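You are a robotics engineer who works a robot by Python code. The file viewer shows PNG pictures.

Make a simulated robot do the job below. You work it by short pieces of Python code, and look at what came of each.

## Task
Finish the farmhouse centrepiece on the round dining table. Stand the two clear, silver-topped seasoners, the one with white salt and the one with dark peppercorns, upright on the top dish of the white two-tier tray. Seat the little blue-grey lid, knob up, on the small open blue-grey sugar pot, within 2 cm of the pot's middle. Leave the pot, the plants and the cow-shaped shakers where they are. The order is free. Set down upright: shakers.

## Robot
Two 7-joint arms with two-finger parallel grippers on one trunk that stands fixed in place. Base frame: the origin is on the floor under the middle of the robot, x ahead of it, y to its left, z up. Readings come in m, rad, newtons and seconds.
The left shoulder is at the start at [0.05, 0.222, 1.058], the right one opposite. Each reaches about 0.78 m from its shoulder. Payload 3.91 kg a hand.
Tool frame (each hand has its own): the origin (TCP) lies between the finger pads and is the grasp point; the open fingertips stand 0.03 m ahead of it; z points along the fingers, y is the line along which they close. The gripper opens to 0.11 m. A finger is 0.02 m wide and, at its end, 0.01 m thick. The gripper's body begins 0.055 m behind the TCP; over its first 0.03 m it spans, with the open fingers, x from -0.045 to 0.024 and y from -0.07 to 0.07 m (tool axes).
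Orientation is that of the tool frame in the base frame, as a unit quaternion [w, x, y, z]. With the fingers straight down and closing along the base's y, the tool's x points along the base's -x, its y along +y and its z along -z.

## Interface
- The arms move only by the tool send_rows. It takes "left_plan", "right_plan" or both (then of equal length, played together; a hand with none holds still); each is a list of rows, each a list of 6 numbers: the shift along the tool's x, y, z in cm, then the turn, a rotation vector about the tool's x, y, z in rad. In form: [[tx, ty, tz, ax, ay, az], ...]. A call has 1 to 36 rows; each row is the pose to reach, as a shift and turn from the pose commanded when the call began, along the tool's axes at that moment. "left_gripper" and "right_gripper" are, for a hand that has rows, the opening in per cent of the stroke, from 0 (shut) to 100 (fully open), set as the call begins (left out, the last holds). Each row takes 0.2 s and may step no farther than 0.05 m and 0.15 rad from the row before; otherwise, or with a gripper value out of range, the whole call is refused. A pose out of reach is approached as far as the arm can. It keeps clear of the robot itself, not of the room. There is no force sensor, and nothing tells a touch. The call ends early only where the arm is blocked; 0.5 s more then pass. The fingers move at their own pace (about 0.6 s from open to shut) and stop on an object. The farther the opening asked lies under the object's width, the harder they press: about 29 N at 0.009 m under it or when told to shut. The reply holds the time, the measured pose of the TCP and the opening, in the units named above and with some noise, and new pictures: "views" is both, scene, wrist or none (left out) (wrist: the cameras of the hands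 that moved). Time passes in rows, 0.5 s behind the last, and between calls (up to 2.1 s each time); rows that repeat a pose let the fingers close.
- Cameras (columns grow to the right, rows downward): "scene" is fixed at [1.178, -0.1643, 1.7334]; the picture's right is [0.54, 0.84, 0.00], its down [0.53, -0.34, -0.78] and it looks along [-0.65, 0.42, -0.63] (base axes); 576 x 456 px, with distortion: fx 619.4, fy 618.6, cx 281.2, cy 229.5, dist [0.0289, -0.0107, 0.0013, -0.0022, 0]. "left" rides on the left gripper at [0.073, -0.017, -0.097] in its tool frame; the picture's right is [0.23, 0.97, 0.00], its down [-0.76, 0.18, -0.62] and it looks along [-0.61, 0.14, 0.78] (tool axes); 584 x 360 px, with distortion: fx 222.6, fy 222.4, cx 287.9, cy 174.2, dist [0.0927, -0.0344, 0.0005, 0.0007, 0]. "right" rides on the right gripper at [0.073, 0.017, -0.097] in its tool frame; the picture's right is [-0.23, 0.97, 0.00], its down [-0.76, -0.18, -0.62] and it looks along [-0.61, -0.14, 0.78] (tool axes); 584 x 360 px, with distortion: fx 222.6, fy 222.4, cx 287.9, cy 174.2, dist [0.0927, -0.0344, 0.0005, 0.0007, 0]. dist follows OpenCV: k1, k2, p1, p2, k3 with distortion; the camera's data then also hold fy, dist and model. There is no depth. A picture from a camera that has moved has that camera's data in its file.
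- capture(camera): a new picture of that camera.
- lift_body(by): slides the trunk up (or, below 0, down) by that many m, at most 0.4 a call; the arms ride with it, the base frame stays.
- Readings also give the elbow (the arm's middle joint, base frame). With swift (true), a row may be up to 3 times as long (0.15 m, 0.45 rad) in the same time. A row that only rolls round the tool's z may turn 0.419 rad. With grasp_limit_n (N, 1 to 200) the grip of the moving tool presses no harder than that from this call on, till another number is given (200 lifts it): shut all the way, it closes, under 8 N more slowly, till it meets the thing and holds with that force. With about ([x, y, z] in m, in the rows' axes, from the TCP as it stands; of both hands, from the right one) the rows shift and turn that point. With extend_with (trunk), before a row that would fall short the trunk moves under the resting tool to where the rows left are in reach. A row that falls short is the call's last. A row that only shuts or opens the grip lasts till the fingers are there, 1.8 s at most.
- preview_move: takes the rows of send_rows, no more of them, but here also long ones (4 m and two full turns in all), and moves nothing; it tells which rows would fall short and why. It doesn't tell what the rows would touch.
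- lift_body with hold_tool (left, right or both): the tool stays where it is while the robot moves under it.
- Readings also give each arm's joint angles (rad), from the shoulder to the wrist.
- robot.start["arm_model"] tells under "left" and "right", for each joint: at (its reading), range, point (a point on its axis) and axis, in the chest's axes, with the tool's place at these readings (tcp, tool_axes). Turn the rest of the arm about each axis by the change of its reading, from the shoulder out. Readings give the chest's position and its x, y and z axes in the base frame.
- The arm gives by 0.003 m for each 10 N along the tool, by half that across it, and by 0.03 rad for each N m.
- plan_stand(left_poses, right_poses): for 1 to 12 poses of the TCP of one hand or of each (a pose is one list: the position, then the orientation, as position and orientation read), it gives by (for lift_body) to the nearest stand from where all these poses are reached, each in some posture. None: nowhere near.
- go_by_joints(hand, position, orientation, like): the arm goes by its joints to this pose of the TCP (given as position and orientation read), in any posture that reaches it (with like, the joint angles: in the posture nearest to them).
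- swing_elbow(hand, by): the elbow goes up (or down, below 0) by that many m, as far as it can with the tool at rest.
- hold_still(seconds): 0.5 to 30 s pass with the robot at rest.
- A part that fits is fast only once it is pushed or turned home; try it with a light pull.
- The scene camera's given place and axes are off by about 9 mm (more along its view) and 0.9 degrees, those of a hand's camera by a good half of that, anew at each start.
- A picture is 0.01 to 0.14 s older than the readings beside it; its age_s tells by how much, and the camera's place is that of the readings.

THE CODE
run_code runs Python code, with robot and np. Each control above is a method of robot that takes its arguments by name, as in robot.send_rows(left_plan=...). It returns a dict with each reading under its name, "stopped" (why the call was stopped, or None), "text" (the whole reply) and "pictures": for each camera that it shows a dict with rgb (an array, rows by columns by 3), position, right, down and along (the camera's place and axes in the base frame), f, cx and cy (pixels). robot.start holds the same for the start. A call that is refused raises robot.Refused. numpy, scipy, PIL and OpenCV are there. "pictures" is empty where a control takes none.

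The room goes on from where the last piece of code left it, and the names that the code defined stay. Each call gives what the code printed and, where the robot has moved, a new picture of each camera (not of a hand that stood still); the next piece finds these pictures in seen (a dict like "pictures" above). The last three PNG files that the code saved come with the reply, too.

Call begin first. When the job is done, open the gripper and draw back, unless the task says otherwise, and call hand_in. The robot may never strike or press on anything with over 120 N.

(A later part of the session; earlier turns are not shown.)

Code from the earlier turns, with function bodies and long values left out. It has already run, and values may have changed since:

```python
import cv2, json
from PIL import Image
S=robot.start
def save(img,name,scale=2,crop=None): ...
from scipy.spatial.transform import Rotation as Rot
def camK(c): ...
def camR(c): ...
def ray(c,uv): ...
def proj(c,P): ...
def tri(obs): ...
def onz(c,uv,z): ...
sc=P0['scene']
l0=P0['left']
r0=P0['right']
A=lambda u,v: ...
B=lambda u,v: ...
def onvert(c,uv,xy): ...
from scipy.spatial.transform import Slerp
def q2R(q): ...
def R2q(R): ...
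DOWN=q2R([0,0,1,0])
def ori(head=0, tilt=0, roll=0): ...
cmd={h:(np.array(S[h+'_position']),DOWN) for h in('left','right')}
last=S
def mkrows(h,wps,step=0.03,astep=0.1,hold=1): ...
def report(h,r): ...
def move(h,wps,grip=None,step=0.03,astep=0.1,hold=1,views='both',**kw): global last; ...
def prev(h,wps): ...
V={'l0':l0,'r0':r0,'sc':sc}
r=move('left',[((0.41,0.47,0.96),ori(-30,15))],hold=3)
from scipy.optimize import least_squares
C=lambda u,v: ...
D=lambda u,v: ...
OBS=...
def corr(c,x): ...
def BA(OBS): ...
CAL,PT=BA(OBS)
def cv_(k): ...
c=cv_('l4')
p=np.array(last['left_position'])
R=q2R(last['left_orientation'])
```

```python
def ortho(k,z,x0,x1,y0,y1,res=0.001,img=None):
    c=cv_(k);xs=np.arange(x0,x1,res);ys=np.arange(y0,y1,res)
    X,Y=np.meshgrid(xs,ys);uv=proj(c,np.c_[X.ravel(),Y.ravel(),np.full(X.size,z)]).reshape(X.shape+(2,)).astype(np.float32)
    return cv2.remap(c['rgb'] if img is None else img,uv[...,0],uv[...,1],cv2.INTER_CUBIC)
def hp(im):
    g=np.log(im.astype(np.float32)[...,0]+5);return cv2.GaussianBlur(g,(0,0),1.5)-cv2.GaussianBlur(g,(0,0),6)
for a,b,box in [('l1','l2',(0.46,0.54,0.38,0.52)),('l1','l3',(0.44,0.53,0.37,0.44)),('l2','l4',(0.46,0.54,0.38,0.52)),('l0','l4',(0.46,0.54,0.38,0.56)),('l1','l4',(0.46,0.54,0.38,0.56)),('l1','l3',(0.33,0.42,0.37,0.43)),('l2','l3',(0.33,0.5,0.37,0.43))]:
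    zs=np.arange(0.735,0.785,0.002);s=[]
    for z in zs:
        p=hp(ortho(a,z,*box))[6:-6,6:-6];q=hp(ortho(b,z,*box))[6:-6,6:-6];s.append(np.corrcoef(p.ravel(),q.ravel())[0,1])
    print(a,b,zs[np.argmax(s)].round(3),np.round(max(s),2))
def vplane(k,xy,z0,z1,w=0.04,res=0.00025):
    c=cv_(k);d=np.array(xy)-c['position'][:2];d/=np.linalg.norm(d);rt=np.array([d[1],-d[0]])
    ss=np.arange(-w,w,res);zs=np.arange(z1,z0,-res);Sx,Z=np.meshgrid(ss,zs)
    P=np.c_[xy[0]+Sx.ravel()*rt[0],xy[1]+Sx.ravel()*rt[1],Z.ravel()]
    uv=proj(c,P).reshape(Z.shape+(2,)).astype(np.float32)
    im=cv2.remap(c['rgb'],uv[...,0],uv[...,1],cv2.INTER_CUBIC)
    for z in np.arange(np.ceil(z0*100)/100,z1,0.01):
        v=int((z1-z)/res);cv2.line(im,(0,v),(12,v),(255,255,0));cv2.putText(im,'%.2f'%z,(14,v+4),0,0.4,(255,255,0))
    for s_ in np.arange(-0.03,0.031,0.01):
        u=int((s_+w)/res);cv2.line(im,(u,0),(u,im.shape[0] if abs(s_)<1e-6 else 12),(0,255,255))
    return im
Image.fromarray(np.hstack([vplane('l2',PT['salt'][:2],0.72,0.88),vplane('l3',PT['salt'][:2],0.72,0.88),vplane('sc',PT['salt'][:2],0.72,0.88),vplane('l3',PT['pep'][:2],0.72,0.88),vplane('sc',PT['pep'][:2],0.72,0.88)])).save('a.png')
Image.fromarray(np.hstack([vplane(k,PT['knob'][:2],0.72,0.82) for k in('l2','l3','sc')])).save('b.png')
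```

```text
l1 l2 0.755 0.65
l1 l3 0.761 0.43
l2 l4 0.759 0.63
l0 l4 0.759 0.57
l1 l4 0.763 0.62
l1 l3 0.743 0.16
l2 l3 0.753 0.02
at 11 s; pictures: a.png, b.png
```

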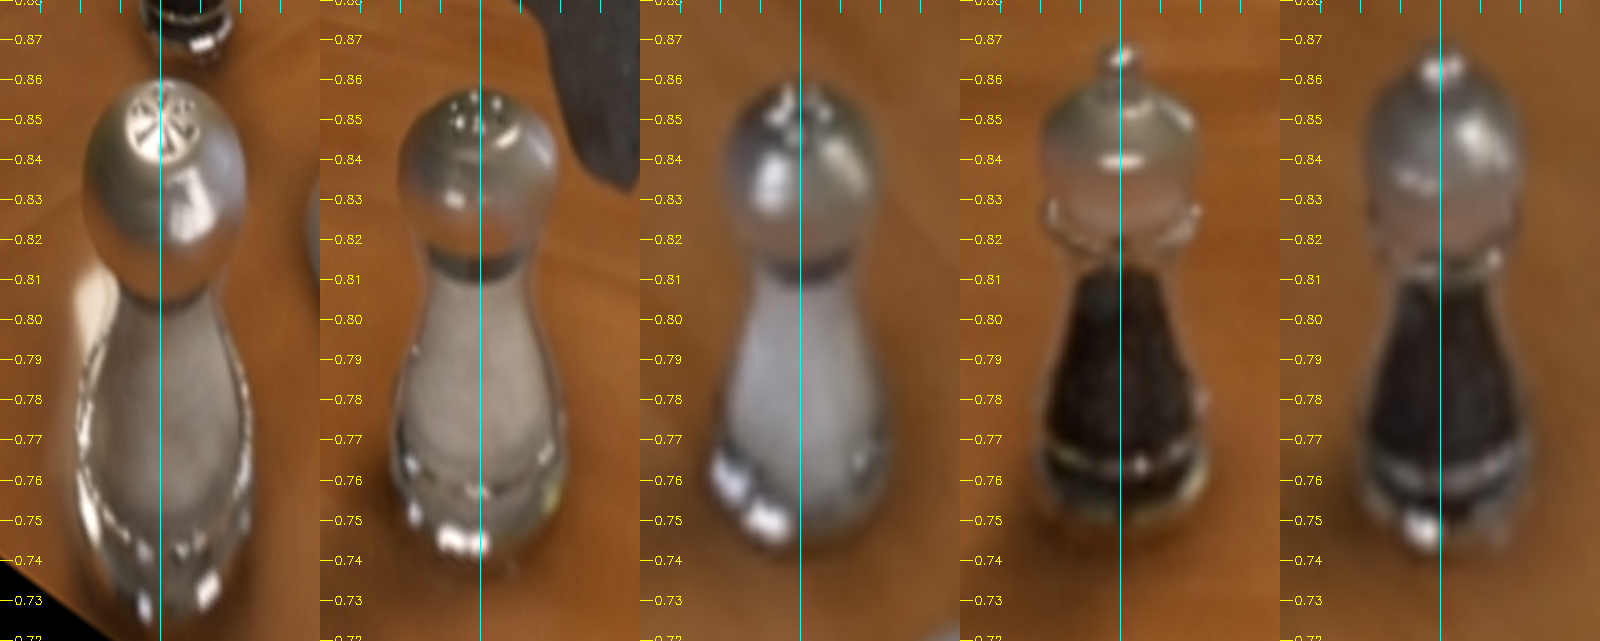

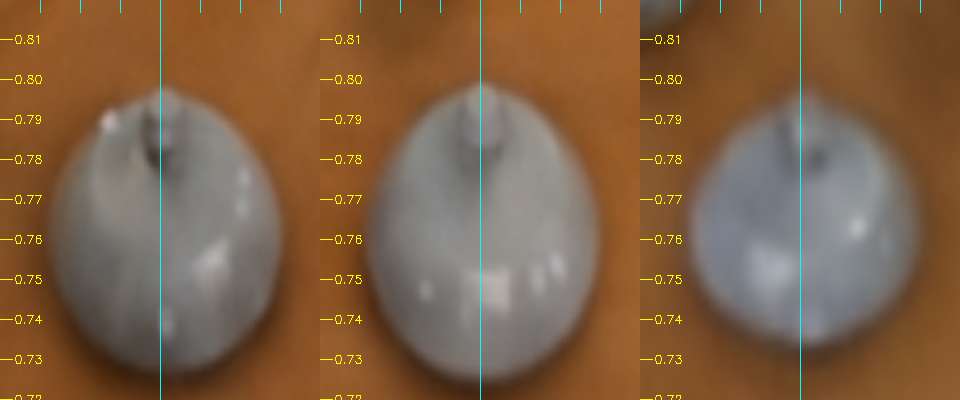

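```python
def fitcircle(obs,x0):
    rs=[ray(cv_(k),uv) for k,uv in obs]
    def f(x):
        out=[]
        for o,d in rs:
            p=o+d*(x[2]-o[2])/d[2];v=p[:2]-x[:2];n=np.linalg.norm(v);t=np.array([-v[1],v[0],0])/n
            q=np.r_[x[:2]+v/n*x[3],x[2]];m=np.cross(t,d);m/=np.linalg.norm(m)
            out.append(np.sign(n-x[3])*abs((q-o)@m))
        return out
    s=least_squares(f,x0,x_scale=0.01);print(s.x,'rms',np.sqrt(np.mean(s.fun**2)).round(4));return s.x
ob=[('sc',A(*p)) for p in [(577,440),(600,385),(660,345),(720,338),(800,355),(870,405),(903,480),(885,530),(830,565),(770,572),(690,560),(620,520),(585,475)]]
ob+=[('l0',B(*p)) for p in [(354,815),(380,760),(440,728),(500,722),(570,745),(605,810),(580,865),(490,900),(400,875)]]
ob+=[('l2',C(*p)) for p in [(443,603),(480,587),(540,585),(610,597),(668,630),(640,655),(560,660),(480,640)]]
ob+=[('l4',C(*p)) for p in [(742,635),(770,603),(830,580),(890,573),(760,672),(820,697),(880,703)]]
DISH=fitcircle(ob,[0.648,0.503,0.875,0.075])
ob=[('l2',C(*p)) for p in [(217,128),(240,104),(300,115),(360,165),(380,210),(350,238),(290,225),(235,180)]]
ob+=[('l4',C(*p)) for p in [(311,310),(325,287),(365,282),(410,300),(438,345),(430,368)]]
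ob+=[('sc',A(*p)) for p in [(126,450),(145,424),(178,416),(210,426),(225,450),(208,476),(175,485),(142,476)]]
ob+=[('l0',B(*p)) for p in [(147,370),(160,338),(195,328),(235,345),(251,385),(238,420),(205,428),(165,410)]]
POT=fitcircle(ob,[0.45,0.315,0.805,0.025])
def circ(x,n=60):
    t=np.linspace(0,2*np.pi,n);return np.c_[x[0]+x[3]*np.cos(t),x[1]+x[3]*np.sin(t),np.full(n,x[2])]
def overlay(c,curves,center,w=60,scale=5,flip=False):
    u,v=np.round(proj(c,center)[0]).astype(int)
    M=np.array([[scale,0,-(u-w)*scale],[0,scale,-(v-w)*scale]],float)
    im=cv2.warpAffine(c['rgb'],M,(2*w*scale,2*w*scale),flags=cv2.INTER_CUBIC)
    for cu in curves:
        for p in proj(c,cu): cv2.circle(im,(int(round((p[0]-u+w)*scale)),int(round((p[1]-v+w)*scale))),1,(0,255,0),-1)
    return im[::-1,::-1] if flip else im
Image.fromarray(np.hstack([overlay(cv_(k),[circ(DISH),[PT['rod']]],DISH[:3],50,5) for k in('sc','l2','l4')])).save('a.png')
Image.fromarray(np.hstack([overlay(cv_(k),[circ(POT,30)],POT[:3],40,6) for k in('sc','l2','l4')])).save('b.png')
for hd in (-30,-15,60,75):
    d=np.array([np.cos(np.radians(hd)),np.sin(np.radians(hd)),0])
    print(hd);prev('left',[((0.45,0.47,1.02),ori(hd,30)),(np.array([0.648,0.503,0.945])-0.044*d,None)])
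prev('left',[((0.32,0.48,0.95),ori(20,30)),((0.3235,0.482,0.837),None)])
```

```text
[0.6482 0.504  0.8726 0.075 ] rms 0.0013
[0.4526 0.3132 0.8028 0.0247] rms 0.0006
-30
left hand would fall short: row 6 (row 6: joint 1, 5 at its end (1 is at the shoulder); short by 0.023 m and 0.0 rad; no clear posture reaches the last pose from here; it does with the tool turned by [0.384, -0.227, 0.262] rad about the base axes; with extend_with the robot looks for a place from which the rows are in reach)
-15
every row is in reach
60
every row is in reach
75
left hand would fall short: row 18 (row 18: joint 1, 2 at its end (1 is at the shoulder); short by 0.035 m and 0.0 rad; another posture of the arm reaches the last pose; with extend_with the robot looks for a place from which the rows are in reach)
every row is in reach
at 11 s; pictures: scene, a.png, b.png
```

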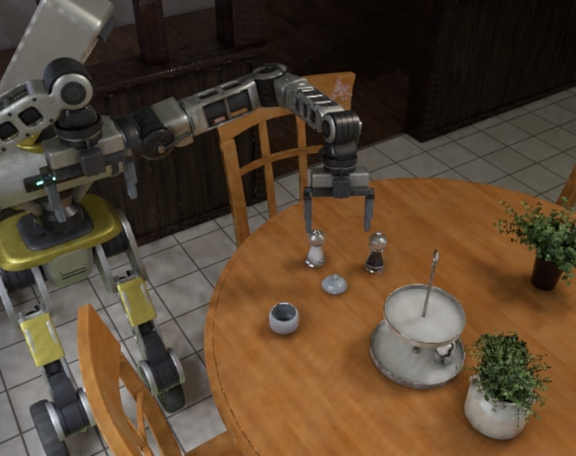

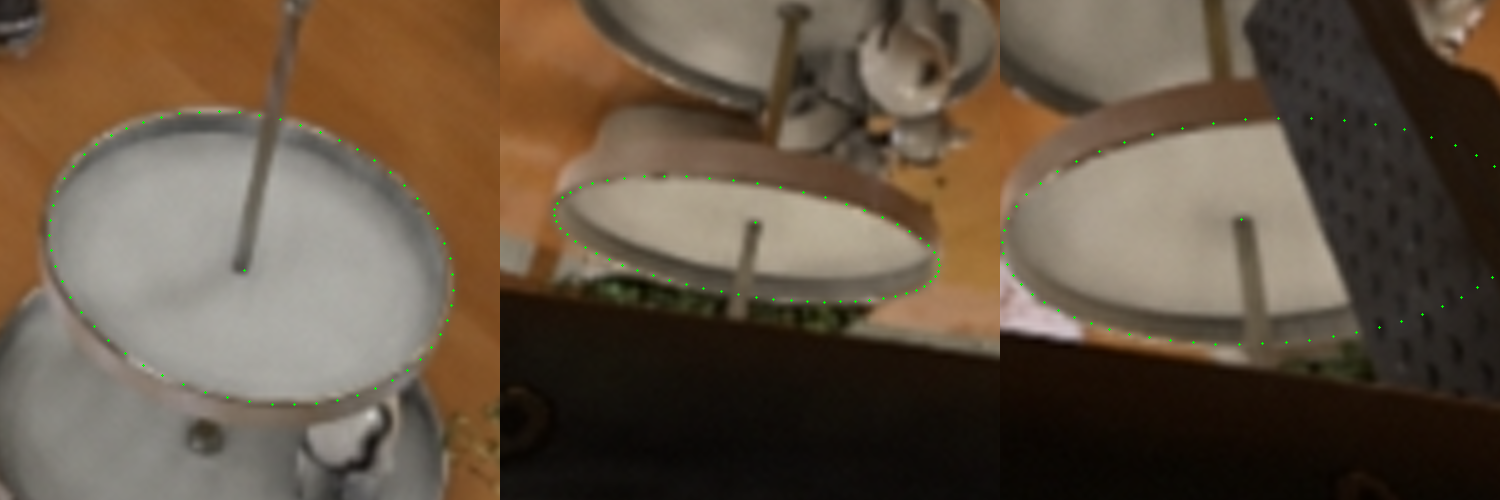

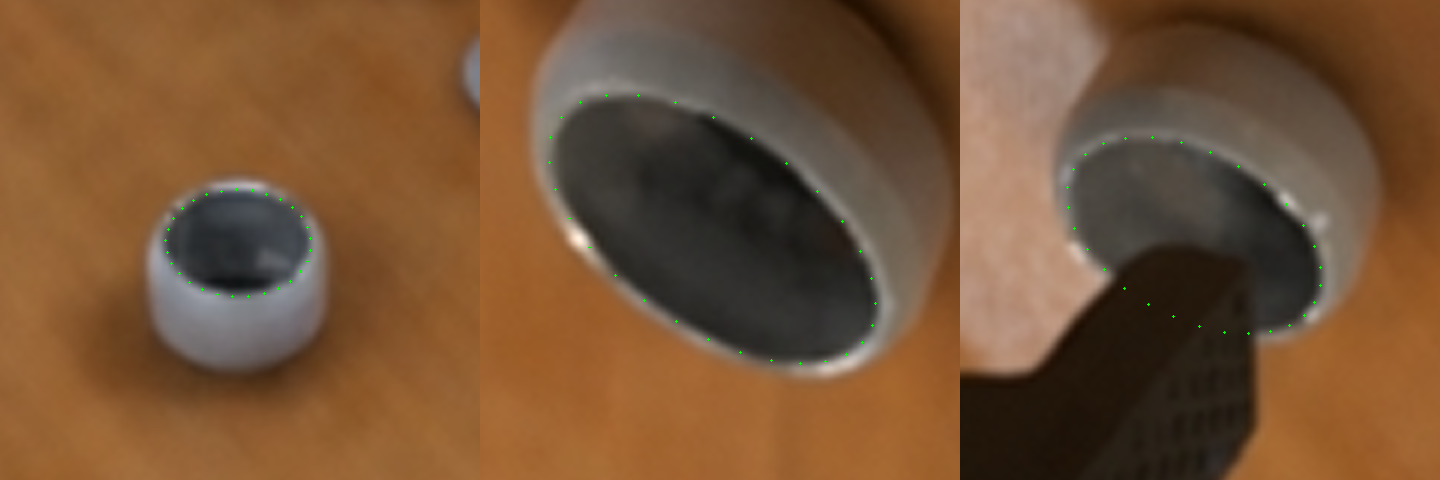

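```python
def u_(a): return np.array([np.cos(np.radians(a)),np.sin(np.radians(a)),0])
CEN=np.array([0.648,0.5037,0])
def pose(p,R): return [float(x) for x in list(p)+R2q(R)]
for hd in (-45,-35,-25,70,80,90):
    p=CEN-0.04*u_(hd)+[0,0,0.942]
    try:
        r=robot.plan_stand(left_poses=[pose(p,ori(hd,30)),pose(p+[0,0,0.04]-0.05*u_(hd),ori(hd,30))]);print(hd,r['text'])
    except Exception as e: print(e)
    prev('left',[((0.48,0.47,0.98),ori(20,30)),(p+[0,0,0.035]-0.06*u_(hd),ori(hd,30)),(p,None)])
```

```text
-45 by: None
left hand would fall short: row 14, 15, 16, 17 (row 14: joint 1 at its end (1 is at the shoulder); short by 0.009 m and 0.07 rad; no clear posture reaches the last pose from here; it does with the tool turned by [0.314, -0.314, 0.262] rad about the base axes; with extend_with the robot looks for a place from which the rows are in reach)
-35 by: None
left hand would fall short: row 14, 15, 16 (row 14: joint 1, 5 at its end (1 is at the shoulder); short by 0.007 m and 0.052 rad; no clear posture reaches the last pose from here; it does with the tool turned by [0.367, -0.262, 0.262] rad about the base axes; with extend_with the robot looks for a place from which the rows are in reach)
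-25 by: None
left hand would fall short: row 15 (row 15: joint 1, 5 at its end (1 is at the shoulder); short by 0.018 m and 0.0 rad; another posture of the arm reaches the last pose; with extend_with the robot looks for a place from which the rows are in reach)
70 by: None
left hand would fall short: row 13, 14, 15 (row 13: joint 1, 2 at its end (1 is at the shoulder); short by 0.005 m and 0.017 rad; another posture of the arm reaches the last pose; with extend_with the robot looks for a place from which the rows are in reach)
80 by: None
left hand would fall short: row 14, 15, 16 (row 14: joint 1, 2 at its end (1 is at the shoulder); short by 0.025 m and 0.157 rad; no clear posture reaches the last pose from here; it does with the tool turned by [-0.07, -0.454, -0.262] rad about the base axes; with extend_with the robot looks for a place from which the rows are in reach)
90 by: None
left hand would fall short: row 14, 15, 16, 17, 18 (row 14: joint 1, 2 at its end (1 is at the shoulder); short by 0.005 m and 0.035 rad; no clear posture reaches the last pose from here; it does with the tool turned by [0.0, -0.454, -0.262] rad about the base axes; with extend_with the robot looks for a place from which the rows are in reach)
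at 11 s; pictures: scene
```

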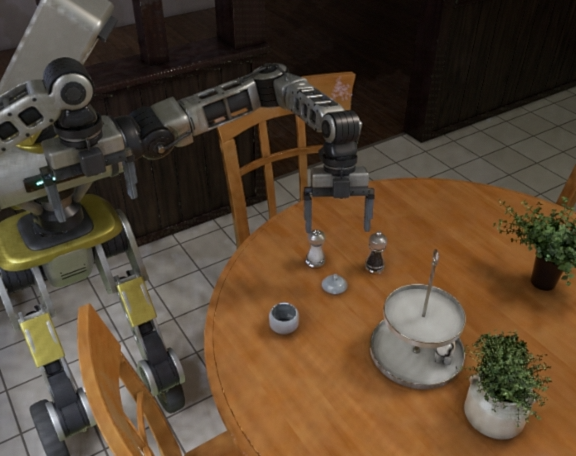

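```python
p,e=tri([(cv_('sc'),(82,306)),(r0,(236,121))]);print(p,e)
p2,e=tri([(cv_('sc'),(88,304)),(r0,(236,121))]);print(p2,e)
for uv in [(207,102),(260,86),(355,73)]:print(onz(cv_('sc'),uv,p[2]))
for hd,ph in [(60,270),(-10,140)]:
    p=CEN+0.04*u_(ph)+[0,0,0.942]-0.01*ori(hd,40).apply([0,0,1])
    prev('left',[((0.48,0.47,0.99),ori(20,40)),(p+[0,0,0.035]-0.06*u_(hd),ori(hd,40)),(p+[0,0,0.035],None),(p,None)])
r=robot.lift_body(by=0.1);print(r['text'])
cmd['left']=(cmd['left'][0]+[0,0,0.1],cmd['left'][1]);cmd['right']=(cmd['right'][0]+[0,0,0.1],cmd['right'][1]);report('left',r)
for hd,ph in [(60,270),(-10,140)]:
    p=CEN+0.04*u_(ph)+[0,0,0.942]-0.01*ori(hd,40).apply([0,0,1])
    prev('left',[((0.48,0.47,0.99),ori(20,40)),(p+[0,0,0.035]-0.06*u_(hd),ori(hd,40)),(p+[0,0,0.035],None),(p,None)])
for hd in (10,30,50,70):
    g=np.array([0.3235,0.482,0.837]);z=ori(hd,40).apply([0,0,1])
    prev('left',[(g-0.07*z+[0,0,0.05],ori(hd,40)),(g-0.07*z,None),(g-0.01*z,None)])
```

```text
[ 0.3841 -0.0579  0.9678] [0.008, 0.008]
[ 0.3845 -0.0524  0.9698] [0.0128, 0.0128]
[-0.1503  0.4609  0.9678]
[-0.1571  0.6255  0.9678]
[-0.0858  0.8961  0.9678]
left hand would fall short: row 14, 15 (row 14: joint 1, 2 at its end (1 is at the shoulder); short by 0.008 m and 0.0 rad; another posture of the arm reaches the last pose; with extend_with the robot looks for a place from which the rows are in reach)
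every row is in reach
time: 12.4
left_position: [0.4088, 0.4713, 1.0586]
left_orientation: [0.128, 0.256, 0.958, -0.035]
left_finger_gap: 0.11
left_joint angles: [-0.243, 1.724, 0.377, 1.655, 1.831, -1.443, -0.382]
left_elbow: [0.0801, 0.514, 1.2065]
right_position: [0.3423, 0.0171, 1.2543]
right_orientation: [0.001, 0.0, 1.0, 0.0]
right_finger_gap: 0.1102
right_joint angles: [2.159, 0.134, -1.314, 1.403, -1.009, 1.95, -1.682]
right_elbow: [0.2935, -0.2426, 1.327]
trunk travel left (down, up): [-0.4, 0.082]
chest position: [0.0003, -0.0002, 1.1586]
chest axes: [[1.0, 0.0, -0.0002], [0.0, 1.0, -0.0001], [0.0002, 0.0001, 1.0]]
left t 12.4 pos [0.4088 0.4713 1.0586] err [-0.0012  0.0013 -0.0014] rot [-0.0034 -0.0029  0.0012] gap 0.11 stop None
   j [-0.243, 1.724, 0.377, 1.655, 1.831, -1.443, -0.382] elbow [0.0801, 0.514, 1.2065] chest [0.0003, -0.0002, 1.1586]
left hand would fall short: row 12, 13, 14, 15 (row 12: joint 1, 2 at its end (1 is at the shoulder); short by 0.005 m and 0.017 rad; another posture of the arm reaches the last pose; with extend_with the robot looks for a place from which the rows are in reach)
left hand would fall short: row 14 (row 14: joint 1, 5 at its end (1 is at the shoulder); short by 0.033 m and 0.0 rad; another posture of the arm reaches the last pose; with extend_with the robot looks for a place from which the rows are in reach)
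every row is in reach
every row is in reach
every row is in reach
every row is in reach
at 12 s; pictures: scene, right, left
```

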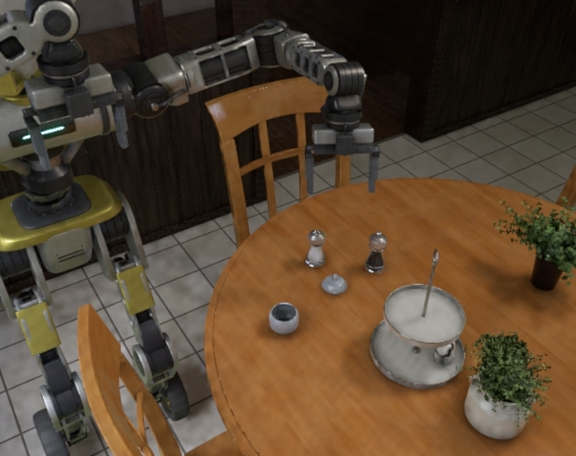

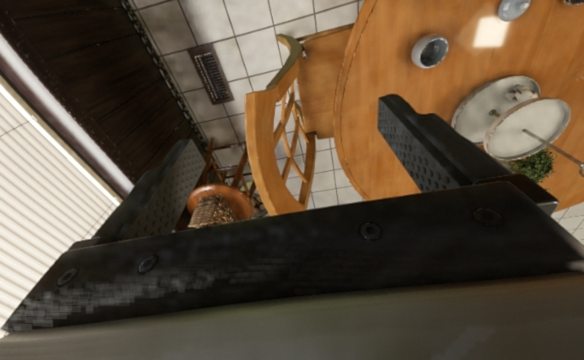

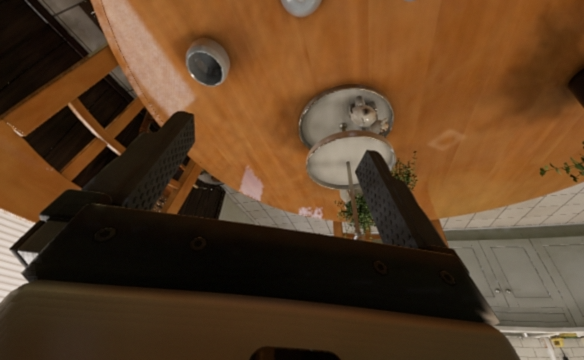

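```python
AM=S['arm_model']
def fk(h,q,chest):
    m=AM[h];R=np.eye(3);t=np.zeros(3);pts=[]
    for i in range(7):
        p=np.array(m['point'][i]);a=np.array(m['axis'][i]);a=a/np.linalg.norm(a)
        pts.append(R@p+t+chest)
        Ri=Rot.from_rotvec(a*(q[i]-m['at'][i])).as_matrix()
        t=t+R@(p-Ri@p);R=R@Ri
    return R@np.array(m['tcp'])+t+chest,Rot.from_matrix(R@np.array(m['tool_axes']).T),pts
def ik(h,p,R,chest,q0,ez=None):
    rg=np.array(AM[h]['range'])
    def f(q):
        P,RR,pts=fk(h,q,chest)
        return np.r_[(P-p)*10,(RR*R.inv()).as_rotvec(),0.003*(q-q0),[] if ez is None else [(pts[3][2]-ez)*0.5]]
    s=least_squares(f,np.clip(q0,rg[:,0]+.051,rg[:,1]-.051),bounds=(rg[:,0]+.05,rg[:,1]-.05))
    P,RR,pts=fk(h,s.x,chest);return s.x,np.linalg.norm(s.fun[:6]),pts[3]
ch=np.array(r['chest position']);print(fk('left',r['left_joint angles'],ch)[0])
q0=np.array([0.6,0.9,-0.5,1.6,0.8,-1.2,0.5])
T={'salt':(np.array([0.3235,0.482,0.837]),ori(40,40)),'pep':(np.array([0.41,0.587,0.84]),ori(40,40)),'A':(CEN+0.04*u_(270)+[0,0,0.945],ori(60,40)),'B':(CEN+0.04*u_(140)+[0,0,0.945],ori(-10,40)),'A2':(CEN+0.04*u_(280)+[0,0,0.945],ori(75,40)),'B2':(CEN+0.04*u_(140)+[0,0,0.945],ori(-25,40)),'lid':(np.array([0.409,0.474,0.81]),ori(20,0)),'pot':(np.array([0.453,0.313,0.855]),ori(20,0))}
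for n,(p,R) in T.items():
    for ez in (1.0,1.06,1.12):
        q,e,el=ik('left',p,R,ch,q0,ez);print(n,ez,q.round(2),round(e,3),el.round(3))
```

```text
[0.4095 0.4695 1.0586]
salt 1.0 [ 1.85  1.78 -2.52  2.16  0.29 -0.98  1.67] 0.005 [0.007 0.516 1.129]
salt 1.06 [ 1.85  1.78 -2.52  2.17  0.29 -0.98  1.68] 0.003 [0.008 0.516 1.129]
salt 1.12 [ 1.85  1.77 -2.52  2.17  0.29 -0.98  1.68] 0.0 [0.008 0.516 1.13 ]
pep 1.0 [-0.25  0.99  0.23  1.65  0.54 -1.02  0.77] 0.0 [0.03  0.474 1.   ]
pep 1.06 [-0.33  1.23  0.07  1.65  0.62 -0.88  1.03] 0.0 [0.037 0.503 1.06 ]
pep 1.12 [-0.23  1.47 -0.26  1.65  0.65 -0.73  1.31] 0.0 [0.061 0.518 1.12 ]
A 1.0 [ 1.05  0.23  0.1   0.78 -0.47 -1.34  0.8 ] 0.003 [0.312 0.29  1.032]
A 1.06 [ 1.14  0.49 -0.65  0.77  0.18 -1.39  1.09] 0.0 [0.3   0.352 1.06 ]
A 1.12 [ 1.41  0.62 -1.47  0.77  0.8  -1.26  1.34] 0.0 [0.3   0.38  1.119]
B 1.0 [ 0.97  0.55  0.32  0.76  0.51 -1.34 -0.79] 0.003 [0.268 0.384 1.034]
B 1.06 [ 0.99  0.82 -0.39  0.76  1.15 -1.13 -0.6 ] 0.0 [0.234 0.435 1.06 ]
B 1.12 [ 1.32  1.   -1.35  0.76  1.83 -0.86 -0.57] 0.0 [0.224 0.461 1.119]
A2 1.0 [ 1.29  0.21  0.03  0.31 -0.6  -1.28  1.17] 0.028 [0.335 0.285 1.098]
A2 1.06 [ 1.32  0.22 -0.04  0.25 -0.55 -1.27  1.2 ] 0.021 [0.337 0.286 1.107]
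A2 1.12 [ 1.41  0.27 -0.92  0.14  0.28 -1.23  1.29] 0.016 [0.34  0.286 1.123]
B2 1.0 [ 1.17  0.63  0.23  0.41  0.64 -1.33 -1.14] 0.016 [0.277 0.401 1.084]
B2 1.06 [ 1.2   0.64  0.18  0.36  0.67 -1.32 -1.15] 0.007 [0.278 0.403 1.091]
B2 1.12 [ 1.34  0.8  -1.15  0.31  1.9  -1.13 -1.11] 0.0 [0.266 0.424 1.117]
lid 1.0 [ 0.3   0.97 -0.24  1.44  0.99 -1.61  0.38] 0.0 [0.12  0.465 1.   ]
lid 1.06 [ 0.54  1.19 -0.73  1.44  1.26 -1.38  0.48] 0.0 [0.127 0.493 1.06 ]
lid 1.12 [ 1.19  1.28 -1.62  1.44  1.51 -1.15  0.53] 0.0 [0.147 0.501 1.119]
pot 1.0 [ 0.66  0.81 -0.63  1.64  1.   -1.76  0.83] 0.0 [0.193 0.43  1.   ]
pot 1.06 [ 0.95  0.97 -1.09  1.64  1.23 -1.54  0.94] 0.0 [0.204 0.458 1.06 ]
pot 1.12 [ 1.35  1.02 -1.65  1.64  1.43 -1.32  1.  ] 0.0 [0.219 0.465 1.119]
at 12 s; pictures: none, as the robot has not moved
```

```python
for hd in (0,40,60,80):
    for ez in (1.0,1.05):
        q,e,el=ik('left',np.array([0.3235,0.482,0.837]),ori(hd,40),ch,np.array([-0.3,1.0,0.2,2.1,0.5,-1.0,0.8]),ez);print(hd,ez,q.round(2),round(e,3),el.round(3))
r=move('left',[((0.50,0.46,1.0),ori(25,40))],hold=2)
V['l5']=r['pictures']['left']
r=robot.swing_elbow(hand='left',by=-0.12);report('left',r)
V['l6']=robot.capture(camera='left')['pictures']['left']
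save(V['l6']['rgb'][::-1,::-1],'a.png',2)
```

```text
0 1.0 [-0.78  0.76  0.65  2.01  1.04 -0.86 -0.13] 0.0 [-0.083  0.437  1.   ]
0 1.05 [-0.97  0.93  0.65  2.01  1.06 -0.67  0.02] 0.0 [-0.079  0.468  1.05 ]
40 1.0 [-0.68  0.86  0.38  2.16  0.3  -1.16  1.05] 0.0 [-0.054  0.452  1.   ]
40 1.05 [-0.82  1.06  0.37  2.16  0.31 -1.09  1.29] 0.0 [-0.039  0.485  1.05 ]
60 1.0 [-0.49  0.96  0.16  2.14  0.21 -1.46  1.47] 0.0 [-0.011  0.467  1.   ]
60 1.05 [-0.54  1.17  0.08  2.14  0.3  -1.41  1.68] 0.0 [0.009 0.497 1.05 ]
80 1.0 [-0.21  1.02 -0.1   2.05  0.26 -1.74  1.8 ] 0.0 [0.037 0.474 1.   ]
80 1.05 [-0.11  1.22 -0.33  2.05  0.41 -1.66  2.01] 0.0 [0.058 0.5   1.05 ]
left t 15.0 pos [0.4983 0.4596 0.9997] err [-0.0017 -0.0004 -0.0003] rot [-0.0005 -0.0025 -0.0032] gap 0.11 stop None
   j [-0.611, 1.936, 0.353, 1.843, 1.093, -0.841, 1.215] elbow [0.1301, 0.4978, 1.2399] chest [-0.0, -0.0001, 1.1586]
left t 16.6 pos [0.4984 0.4594 0.9997] err [-0.0016 -0.0006 -0.0003] rot [ 0.0032 -0.0017 -0.0019] gap 0.11 stop None
   j [-1.082, 1.765, 0.984, 1.843, 1.021, -1.037, 1.075] elbow [0.1219, 0.5116, 1.1795] chest [0.0002, 0.0006, 1.1557]
at 17 s; pictures: scene, left, a.png
```

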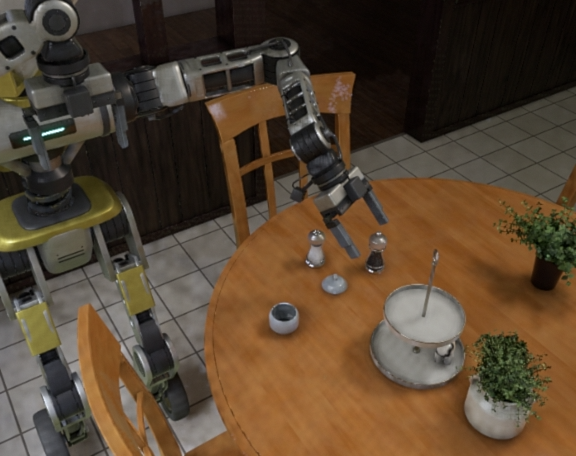

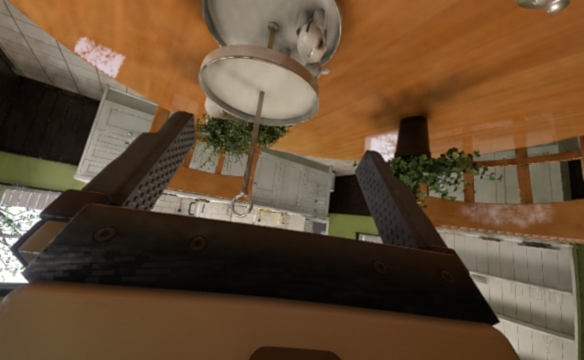

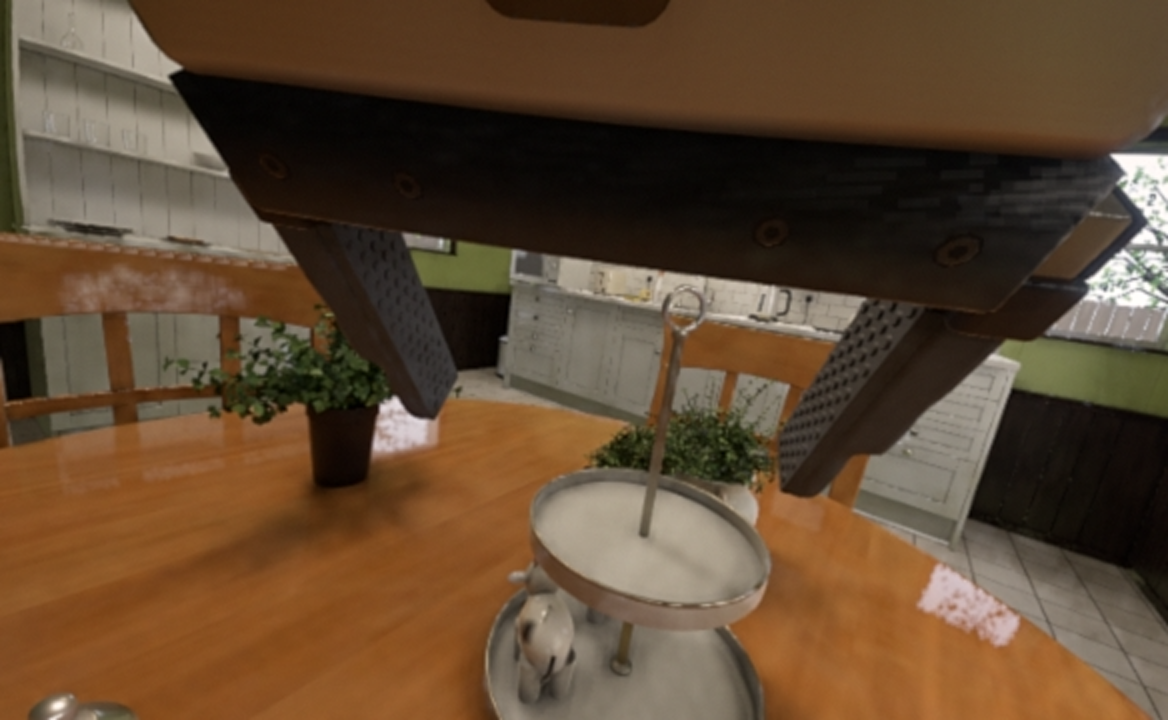

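```python
r=move('left',[((0.38,0.45,1.02),ori(55,40))],hold=2)
ch=np.array(r['chest position']);qa=np.array(r['left_joint angles'])
for ez in (1.04,1.08,1.12):
    qb,e,el=ik('left',np.array([0.38,0.45,1.02]),ori(55,40),ch,np.array([0,1.0,0,2.1,0.5,-1.0,1.2]),ez);print(qb,e,el)
    print(np.array([fk('left',qa+(qb-qa)*t,ch)[0] for t in np.linspace(0,1,5)]))
```

```text
left t 18.3 pos [0.378  0.4503 1.0195] err [-0.002   0.0003 -0.0005] rot [-0.0004 -0.0077  0.006 ] gap 0.11 stop None
   j [-0.887, 1.592, 0.908, 2.251, 0.897, -1.63, 1.639] elbow [0.0738, 0.5172, 1.1627] chest [-0.0002, 0.0004, 1.1587]
[-1.1019  1.5922  1.123   2.2479  0.8944 -1.6306  1.6298] 0.0037097487751223263 [0.0755 0.5198 1.1619]
[[0.3789 0.4502 1.0205]
 [0.3791 0.4502 1.0204]
 [0.3794 0.4501 1.0202]
 [0.3796 0.4501 1.0201]
 [0.3799 0.4501 1.02  ]]
[-1.1019  1.5933  1.1228  2.2474  0.8949 -1.6316  1.6305] 0.0024998057401266344 [0.0758 0.5198 1.1621]
[[0.3789 0.4502 1.0205]
 [0.3792 0.4502 1.0204]
 [0.3794 0.4501 1.0203]
 [0.3797 0.4501 1.0201]
 [0.3799 0.4501 1.02  ]]
[-1.1019  1.5944  1.1226  2.2469  0.8953 -1.6326  1.6312] 0.0012909767325404128 [0.0761 0.5197 1.1622]
[[0.3789 0.4502 1.0205]
 [0.3792 0.4502 1.0204]
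 [0.3794 0.4501 1.0203]
 [0.3797 0.4501 1.0201]
 [0.38   0.45   1.02  ]]
at 18 s; pictures: scene, left
```

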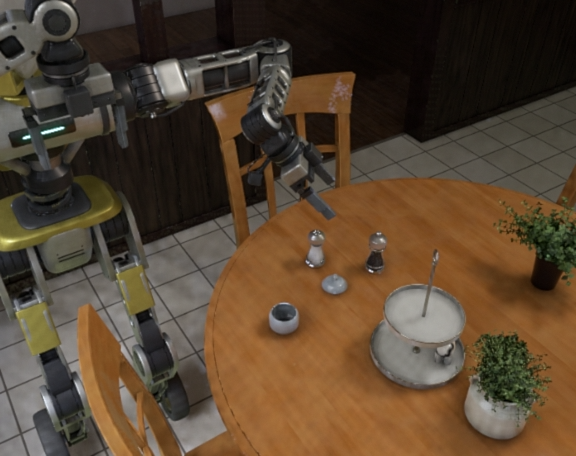

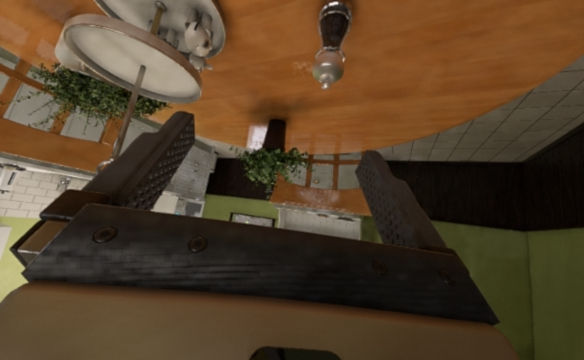

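```python
for ez in (1.04,1.08,1.12):
    qb,e,el=ik('left',np.array([0.38,0.45,1.02]),ori(55,40),ch,np.array([0.3,1.15,-0.4,2.25,0.7,-1.8,1.2]),ez);print(qb,e,el)
    print(np.array([fk('left',qa+(qb-qa)*t,ch)[0] for t in np.linspace(0,1,5)]))
```

```text
[ 0.1881  1.135   0.061   2.2464  0.6135 -1.9496  1.2924] 7.758130956413547e-06 [0.0927 0.4929 1.04  ]
[[0.3789 0.4502 1.0205]
 [0.3624 0.4786 1.0264]
 [0.3548 0.4872 1.0229]
 [0.3609 0.4767 1.0178]
 [0.38   0.45   1.02  ]]
[ 0.1763  1.2871 -0.0068  2.2464  0.7253 -1.8523  1.4222] 1.2861492262178891e-05 [0.0841 0.5083 1.08  ]
[[0.3789 0.4502 1.0205]
 [0.3674 0.4696 1.0242]
 [0.3625 0.4755 1.0222]
 [0.3667 0.4684 1.019 ]
 [0.38   0.45   1.02  ]]
[ 0.2211  1.4305 -0.1253  2.2465  0.8159 -1.7491  1.5312] 1.8953674205216534e-05 [0.0788 0.517  1.12  ]
[[0.3789 0.4502 1.0205]
 [0.3724 0.4612 1.0224]
 [0.3698 0.4645 1.0214]
 [0.3724 0.4604 1.0197]
 [0.38   0.45   1.02  ]]
at 18 s; pictures: none, as the robot has not moved
```

```python
r=robot.go_by_joints(hand='left',position=[0.38,0.45,1.02],orientation=[float(x) for x in R2q(ori(55,40))],like=[0.18,1.29,-0.01,2.25,0.73,-1.85,1.42]);report('left',r)
ZT=lambda R:R.apply([0,0,1])
gS=np.array([0.3238,0.482,0.837]);RS=ori(65,40)
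pA=CEN+0.04*u_(270)+[0,0,0.942];RA=ori(60,40)
prev('left',[(gS-0.07*ZT(RS)+[0,0,0.07],RS),(gS-0.07*ZT(RS),None),(gS-0.01*ZT(RS),None),(gS+[0,0,0.16],None),(pA+[0,0,0.04]-0.06*u_(60),RA),(pA+[0,0,0.04],None),(pA-0.01*ZT(RA),None)])
```

```text
left t 20.9 pos [0.3805 0.451  1.0207] err [0.0005 0.001  0.0007] rot [0.002  0.0044 0.0014] gap 0.11 stop None
   j [0.176, 1.281, -0.005, 2.243, 0.723, -1.857, 1.415] elbow [0.0852, 0.5048, 1.0788] chest [-0.0001, 0.0005, 1.1599]
every row is in reach
at 21 s; pictures: scene
```

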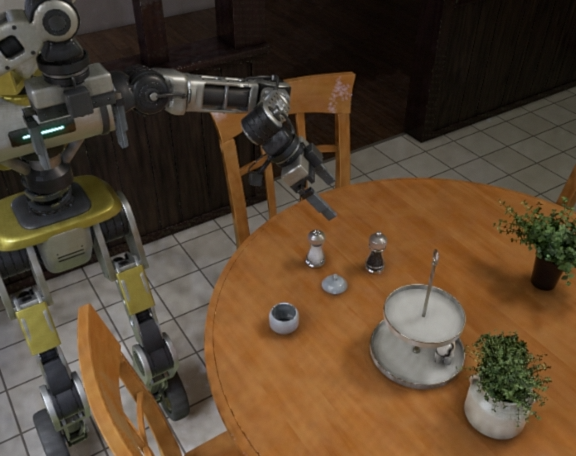

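```python
r=move('left',[(gS-0.07*ZT(RS)+[0,0,0.06],RS),(gS-0.065*ZT(RS),None)],grip=75,hold=3)
V['l7']=r['pictures']['left']
Image.fromarray(np.hstack([vplane('l7',PT['salt'][:2],0.72,0.88),vplane('l7',PT['pep'][:2],0.72,0.88),vplane('l7',PT['knob'][:2],0.72,0.88)])).save('a.png')
save(V['l7']['rgb'][::-1,::-1],'b.png',2)
```

```text
left t 23.0 pos [0.3071 0.4453 0.8873] err [0.001  0.0012 0.0005] rot [ 0.0013 -0.     -0.002 ] gap 0.0831 stop None
   j [-0.452, 1.136, 0.119, 2.346, 0.347, -1.721, 1.712] elbow [0.0118, 0.4922, 1.0373] chest [-0.0007, -0.0, 1.1568]
at 23 s; pictures: scene, left, a.png, b.png
```

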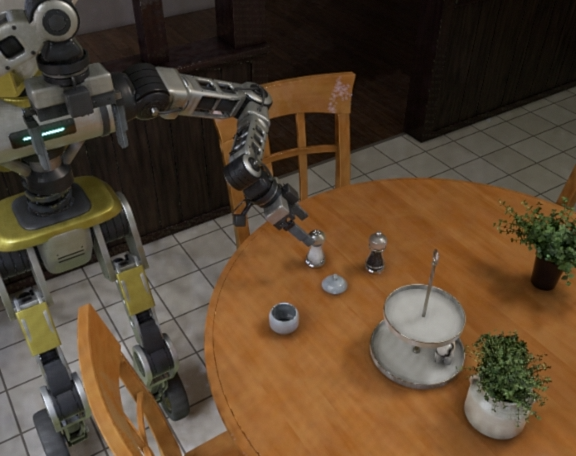

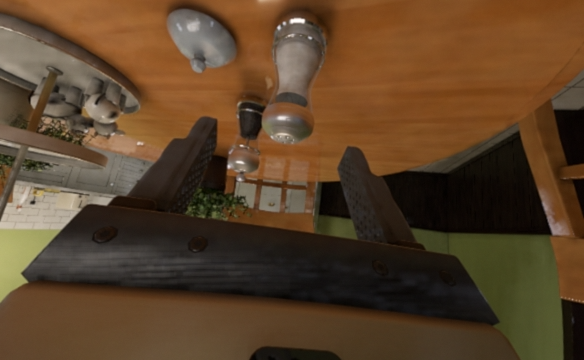

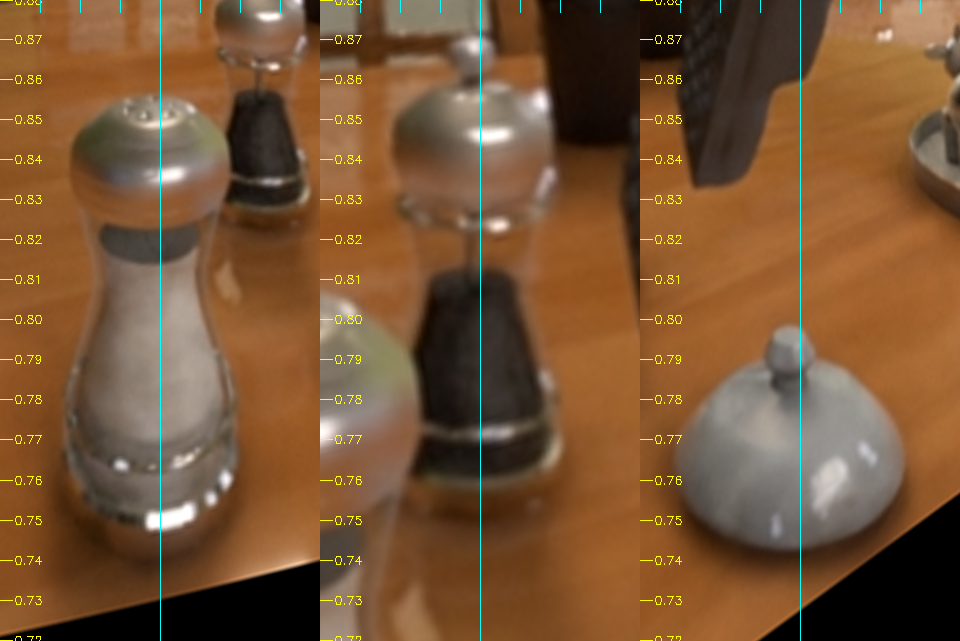

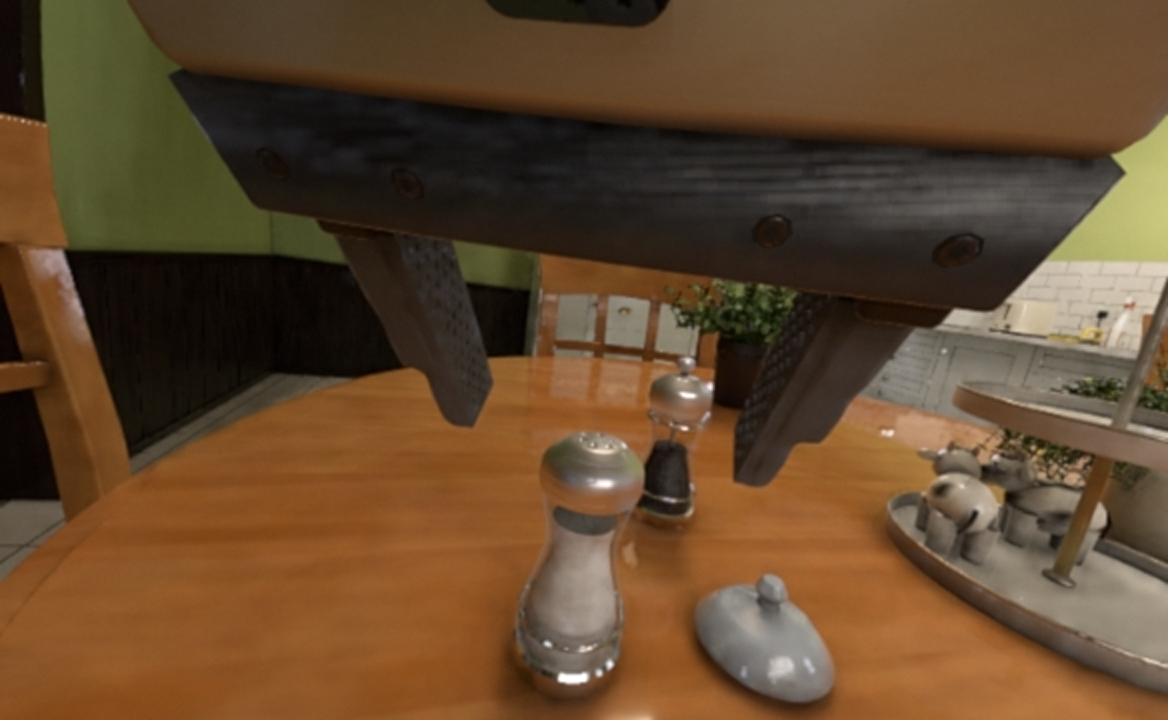

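```python
F=lambda u,v:(583-((u+.5)/2-.5),359-((v+.5)/2-.5))
OBS+=[('l7','salt',F(597,442)),('l7','pep',F(686,363)),('l7','knob',F(771,581)),('l7','ball',F(1058,577)),('l6','rod',F(644,534)),('l6','ball',F(621,666))]
CAL,PT=BA(OBS)
print(onvert(cv_('l6'),F(684,286),CEN[:2]),onvert(cv_('l6'),F(663,309),CEN[:2]),onvert(cv_('l6'),F(705,309),CEN[:2]))
gS=np.r_[PT['salt'][:2]+0.001*u_(155)[:2],0.838]
r=move('left',[(gS-0.005*ZT(RS),None)],step=0.015,hold=3)
V['l8']=r['pictures']['left']
save(V['l8']['rgb'][::-1,::-1],'b.png',2)
save(r['pictures']['scene']['rgb'],'a.png',5,(240,190,400,310))
```

```text
l [ 0.0027 -0.0022 -0.0027 -0.002   0.0035  0.0086]
r [-0.  0.  0.  0. -0. -0.]
s [ 0.0014  0.0021 -0.0046 -0.003   0.0035 -0.0012]
ball [0.6477 0.5029 0.7637] [0.0015 0.0011 0.0019]
knob [0.4081 0.4752 0.7918] [0.0006 0.0007 0.0017]
pep [0.4103 0.5908 0.8651] [0.0008 0.001  0.0016]
rod [0.6496 0.5022 0.862 ] [0.0016 0.0011 0.0017]
salt [0.3215 0.4833 0.8505] [0.0007 0.0008 0.0016]
[('l0', 'salt', (-1.0, 0.0)), ('l0', 'pep', (1.6, 1.5)), ('l0', 'knob', (0.2, -0.4)), ('l0', 'rod', (0.1, -0.2)), ('l0', 'ball', (0.6, -0.3)), ('l1', 'salt', (0.1, -0.4)), ('l1', 'pep', (3.5, -0.4)), ('l1', 'knob', (0.0, 0.6)), ('l1', 'ball', (0.7, -0.4)), ('l2', 'salt', (1.1, 1.2)), ('l2', 'knob', (0.1, 0.9)), ('l2', 'rod', (0.4, 0.5)), ('l2', 'ball', (0.4, 0.1)), ('l3', 'salt', (0.0, 0.1)), ('l3', 'knob', (0.2, 0.3)), ('l3', 'pep', (-0.4, -0.3)), ('l4', 'knob', (0.1, -0.6)), ('l4', 'pep', (-1.6, 0.1)), ('l4', 'rod', (-1.2, -0.0)), ('l4', 'ball', (-1.0, -0.4)), ('sc', 'salt', (-0.8, 0.8)), ('sc', 'pep', (0.8, -0.8)), ('sc', 'knob', (-0.2, -0.5)), ('sc', 'rod', (0.3, 0.4)), ('sc', 'ball', (-0.1, 0.1)), ('l7', 'salt', (-0.5, -0.5)), ('l7', 'pep', (0.4, -0.2)), ('l7', 'knob', (-0.5, -0.9)), ('l7', 'ball',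 (-1.0, -0.3)), ('l6', 'rod', (0.4, 0.2)), ('l6', 'ball', (0.9, 0.9))]
[0.6481 0.5035 1.0254] [0.6439 0.5123 1.0104] [0.6531 0.49   1.0139]
left t 24.5 pos [0.3189 0.481  0.8422] err [-0.0003  0.0002  0.0004] rot [ 0.0013 -0.     -0.002 ] gap 0.0831 stop None
   j [-0.469, 1.103, 0.07, 2.15, 0.281, -1.517, 1.677] elbow [0.0089, 0.4905, 1.0317] chest [0.0004, 0.0003, 1.1585]
at 25 s; pictures: scene, left, b.png, a.png
```

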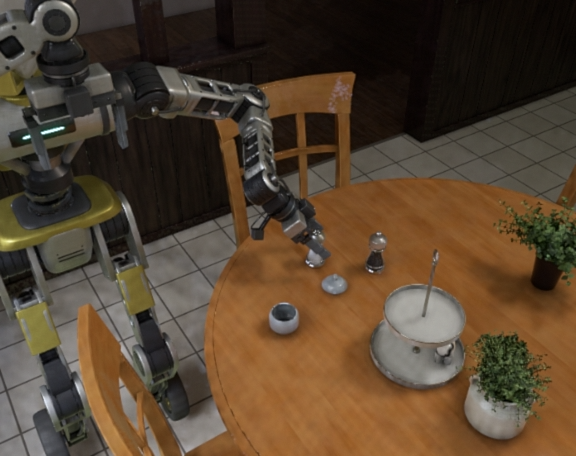

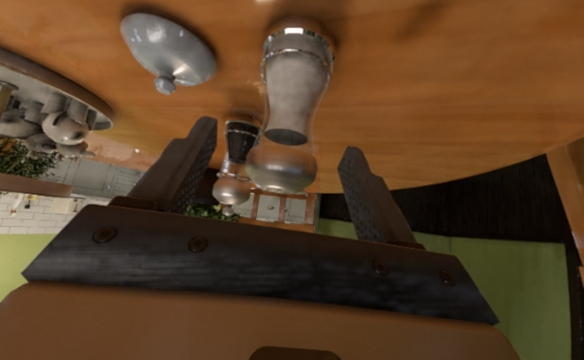

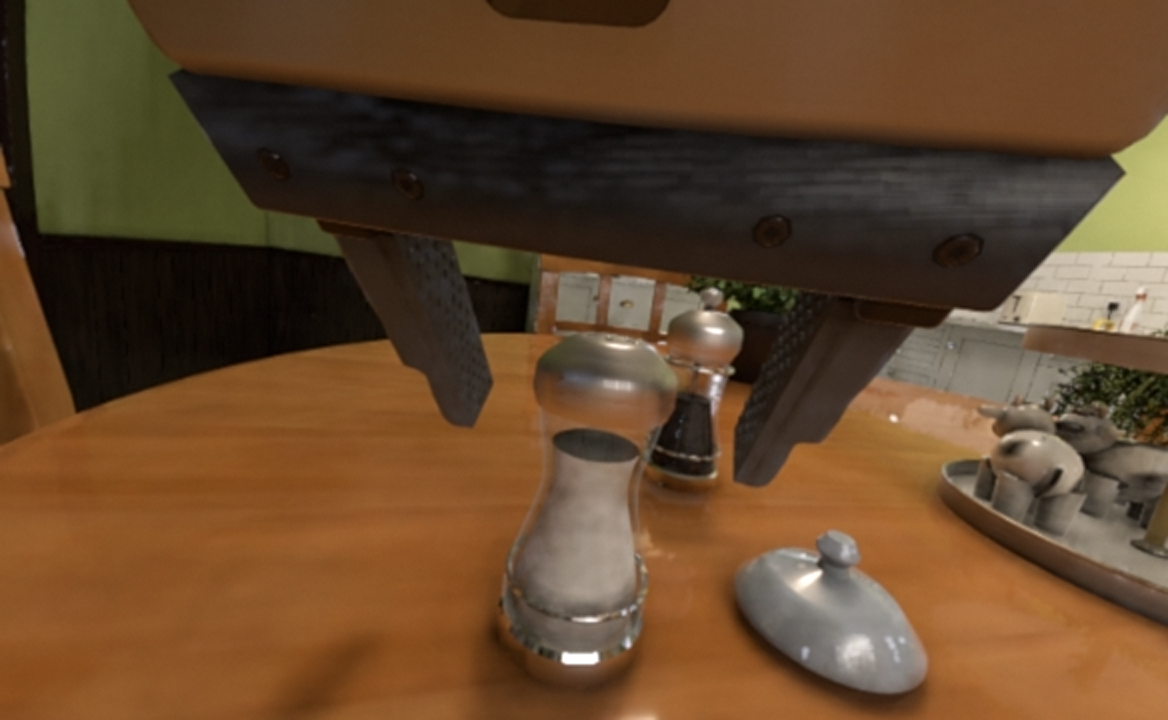

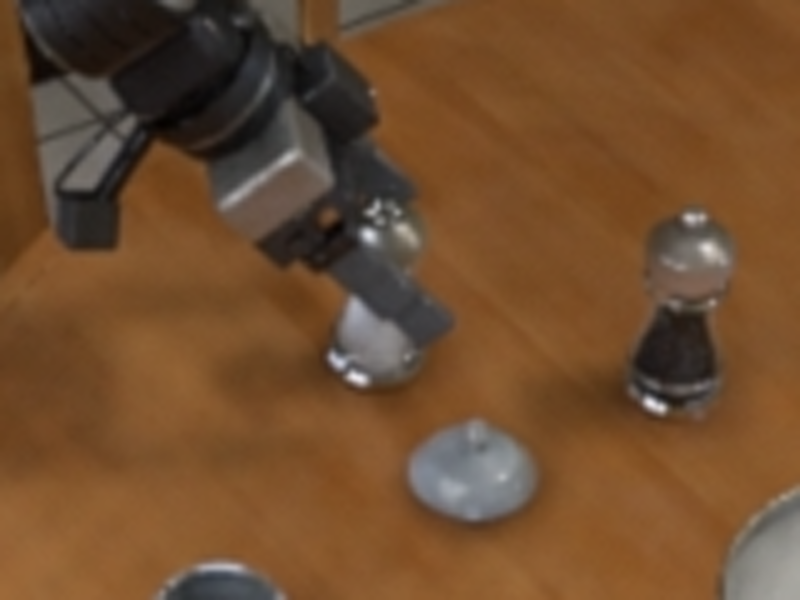

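```python
def intool(k,r,P):
    return q2R(r['left_orientation']).inv().apply(P-np.array(r['left_position']))
hc=onvert(cv_('l8'),F(605,380),gS[:2]);print(hc,intool('l8',r,hc))
r=move('left',[(cmd['left'][0],None)],grip=0,hold=7,grasp_limit_n=25)
V['l9']=r['pictures']['left'];pickS=np.array(r['left_position']);pickScmd=cmd['left'][0].copy()
if 0.03<r['left_finger_gap']<0.045:
    r=move('left',[(cmd['left'][0]+[0,0,0.03],None)],step=0.01,hold=3)
    V['l10']=r['pictures']['left']
    save(np.hstack([V[k]['rgb'][::-1,::-1][130:360,220:380] for k in('l8','l9','l10')]),'a.png',3)
```

```text
[0.3206 0.4837 0.8382] [ 0.0002 -0.0004  0.0052]
left t 27.5 pos [0.3188 0.481  0.8423] err [-0.0004  0.0002  0.0005] rot [ 0.0034  0.0036 -0.0004] gap 0.0403 stop None
   j [-0.469, 1.105, 0.07, 2.15, 0.281, -1.518, 1.677] elbow [0.0089, 0.4905, 1.0317] chest [0.0004, 0.0002, 1.1585]
left t 29.0 pos [0.3185 0.4809 0.8718] err [-0.0007  0.0001 -0.    ] rot [ 0.0034  0.0036 -0.0004] gap 0.0403 stop None
   j [-0.515, 1.141, 0.178, 2.215, 0.354, -1.574, 1.662] elbow [0.0062, 0.4923, 1.0429] chest [0.0005, 0.0003, 1.1583]
at 29 s; pictures: scene, left, a.png
```

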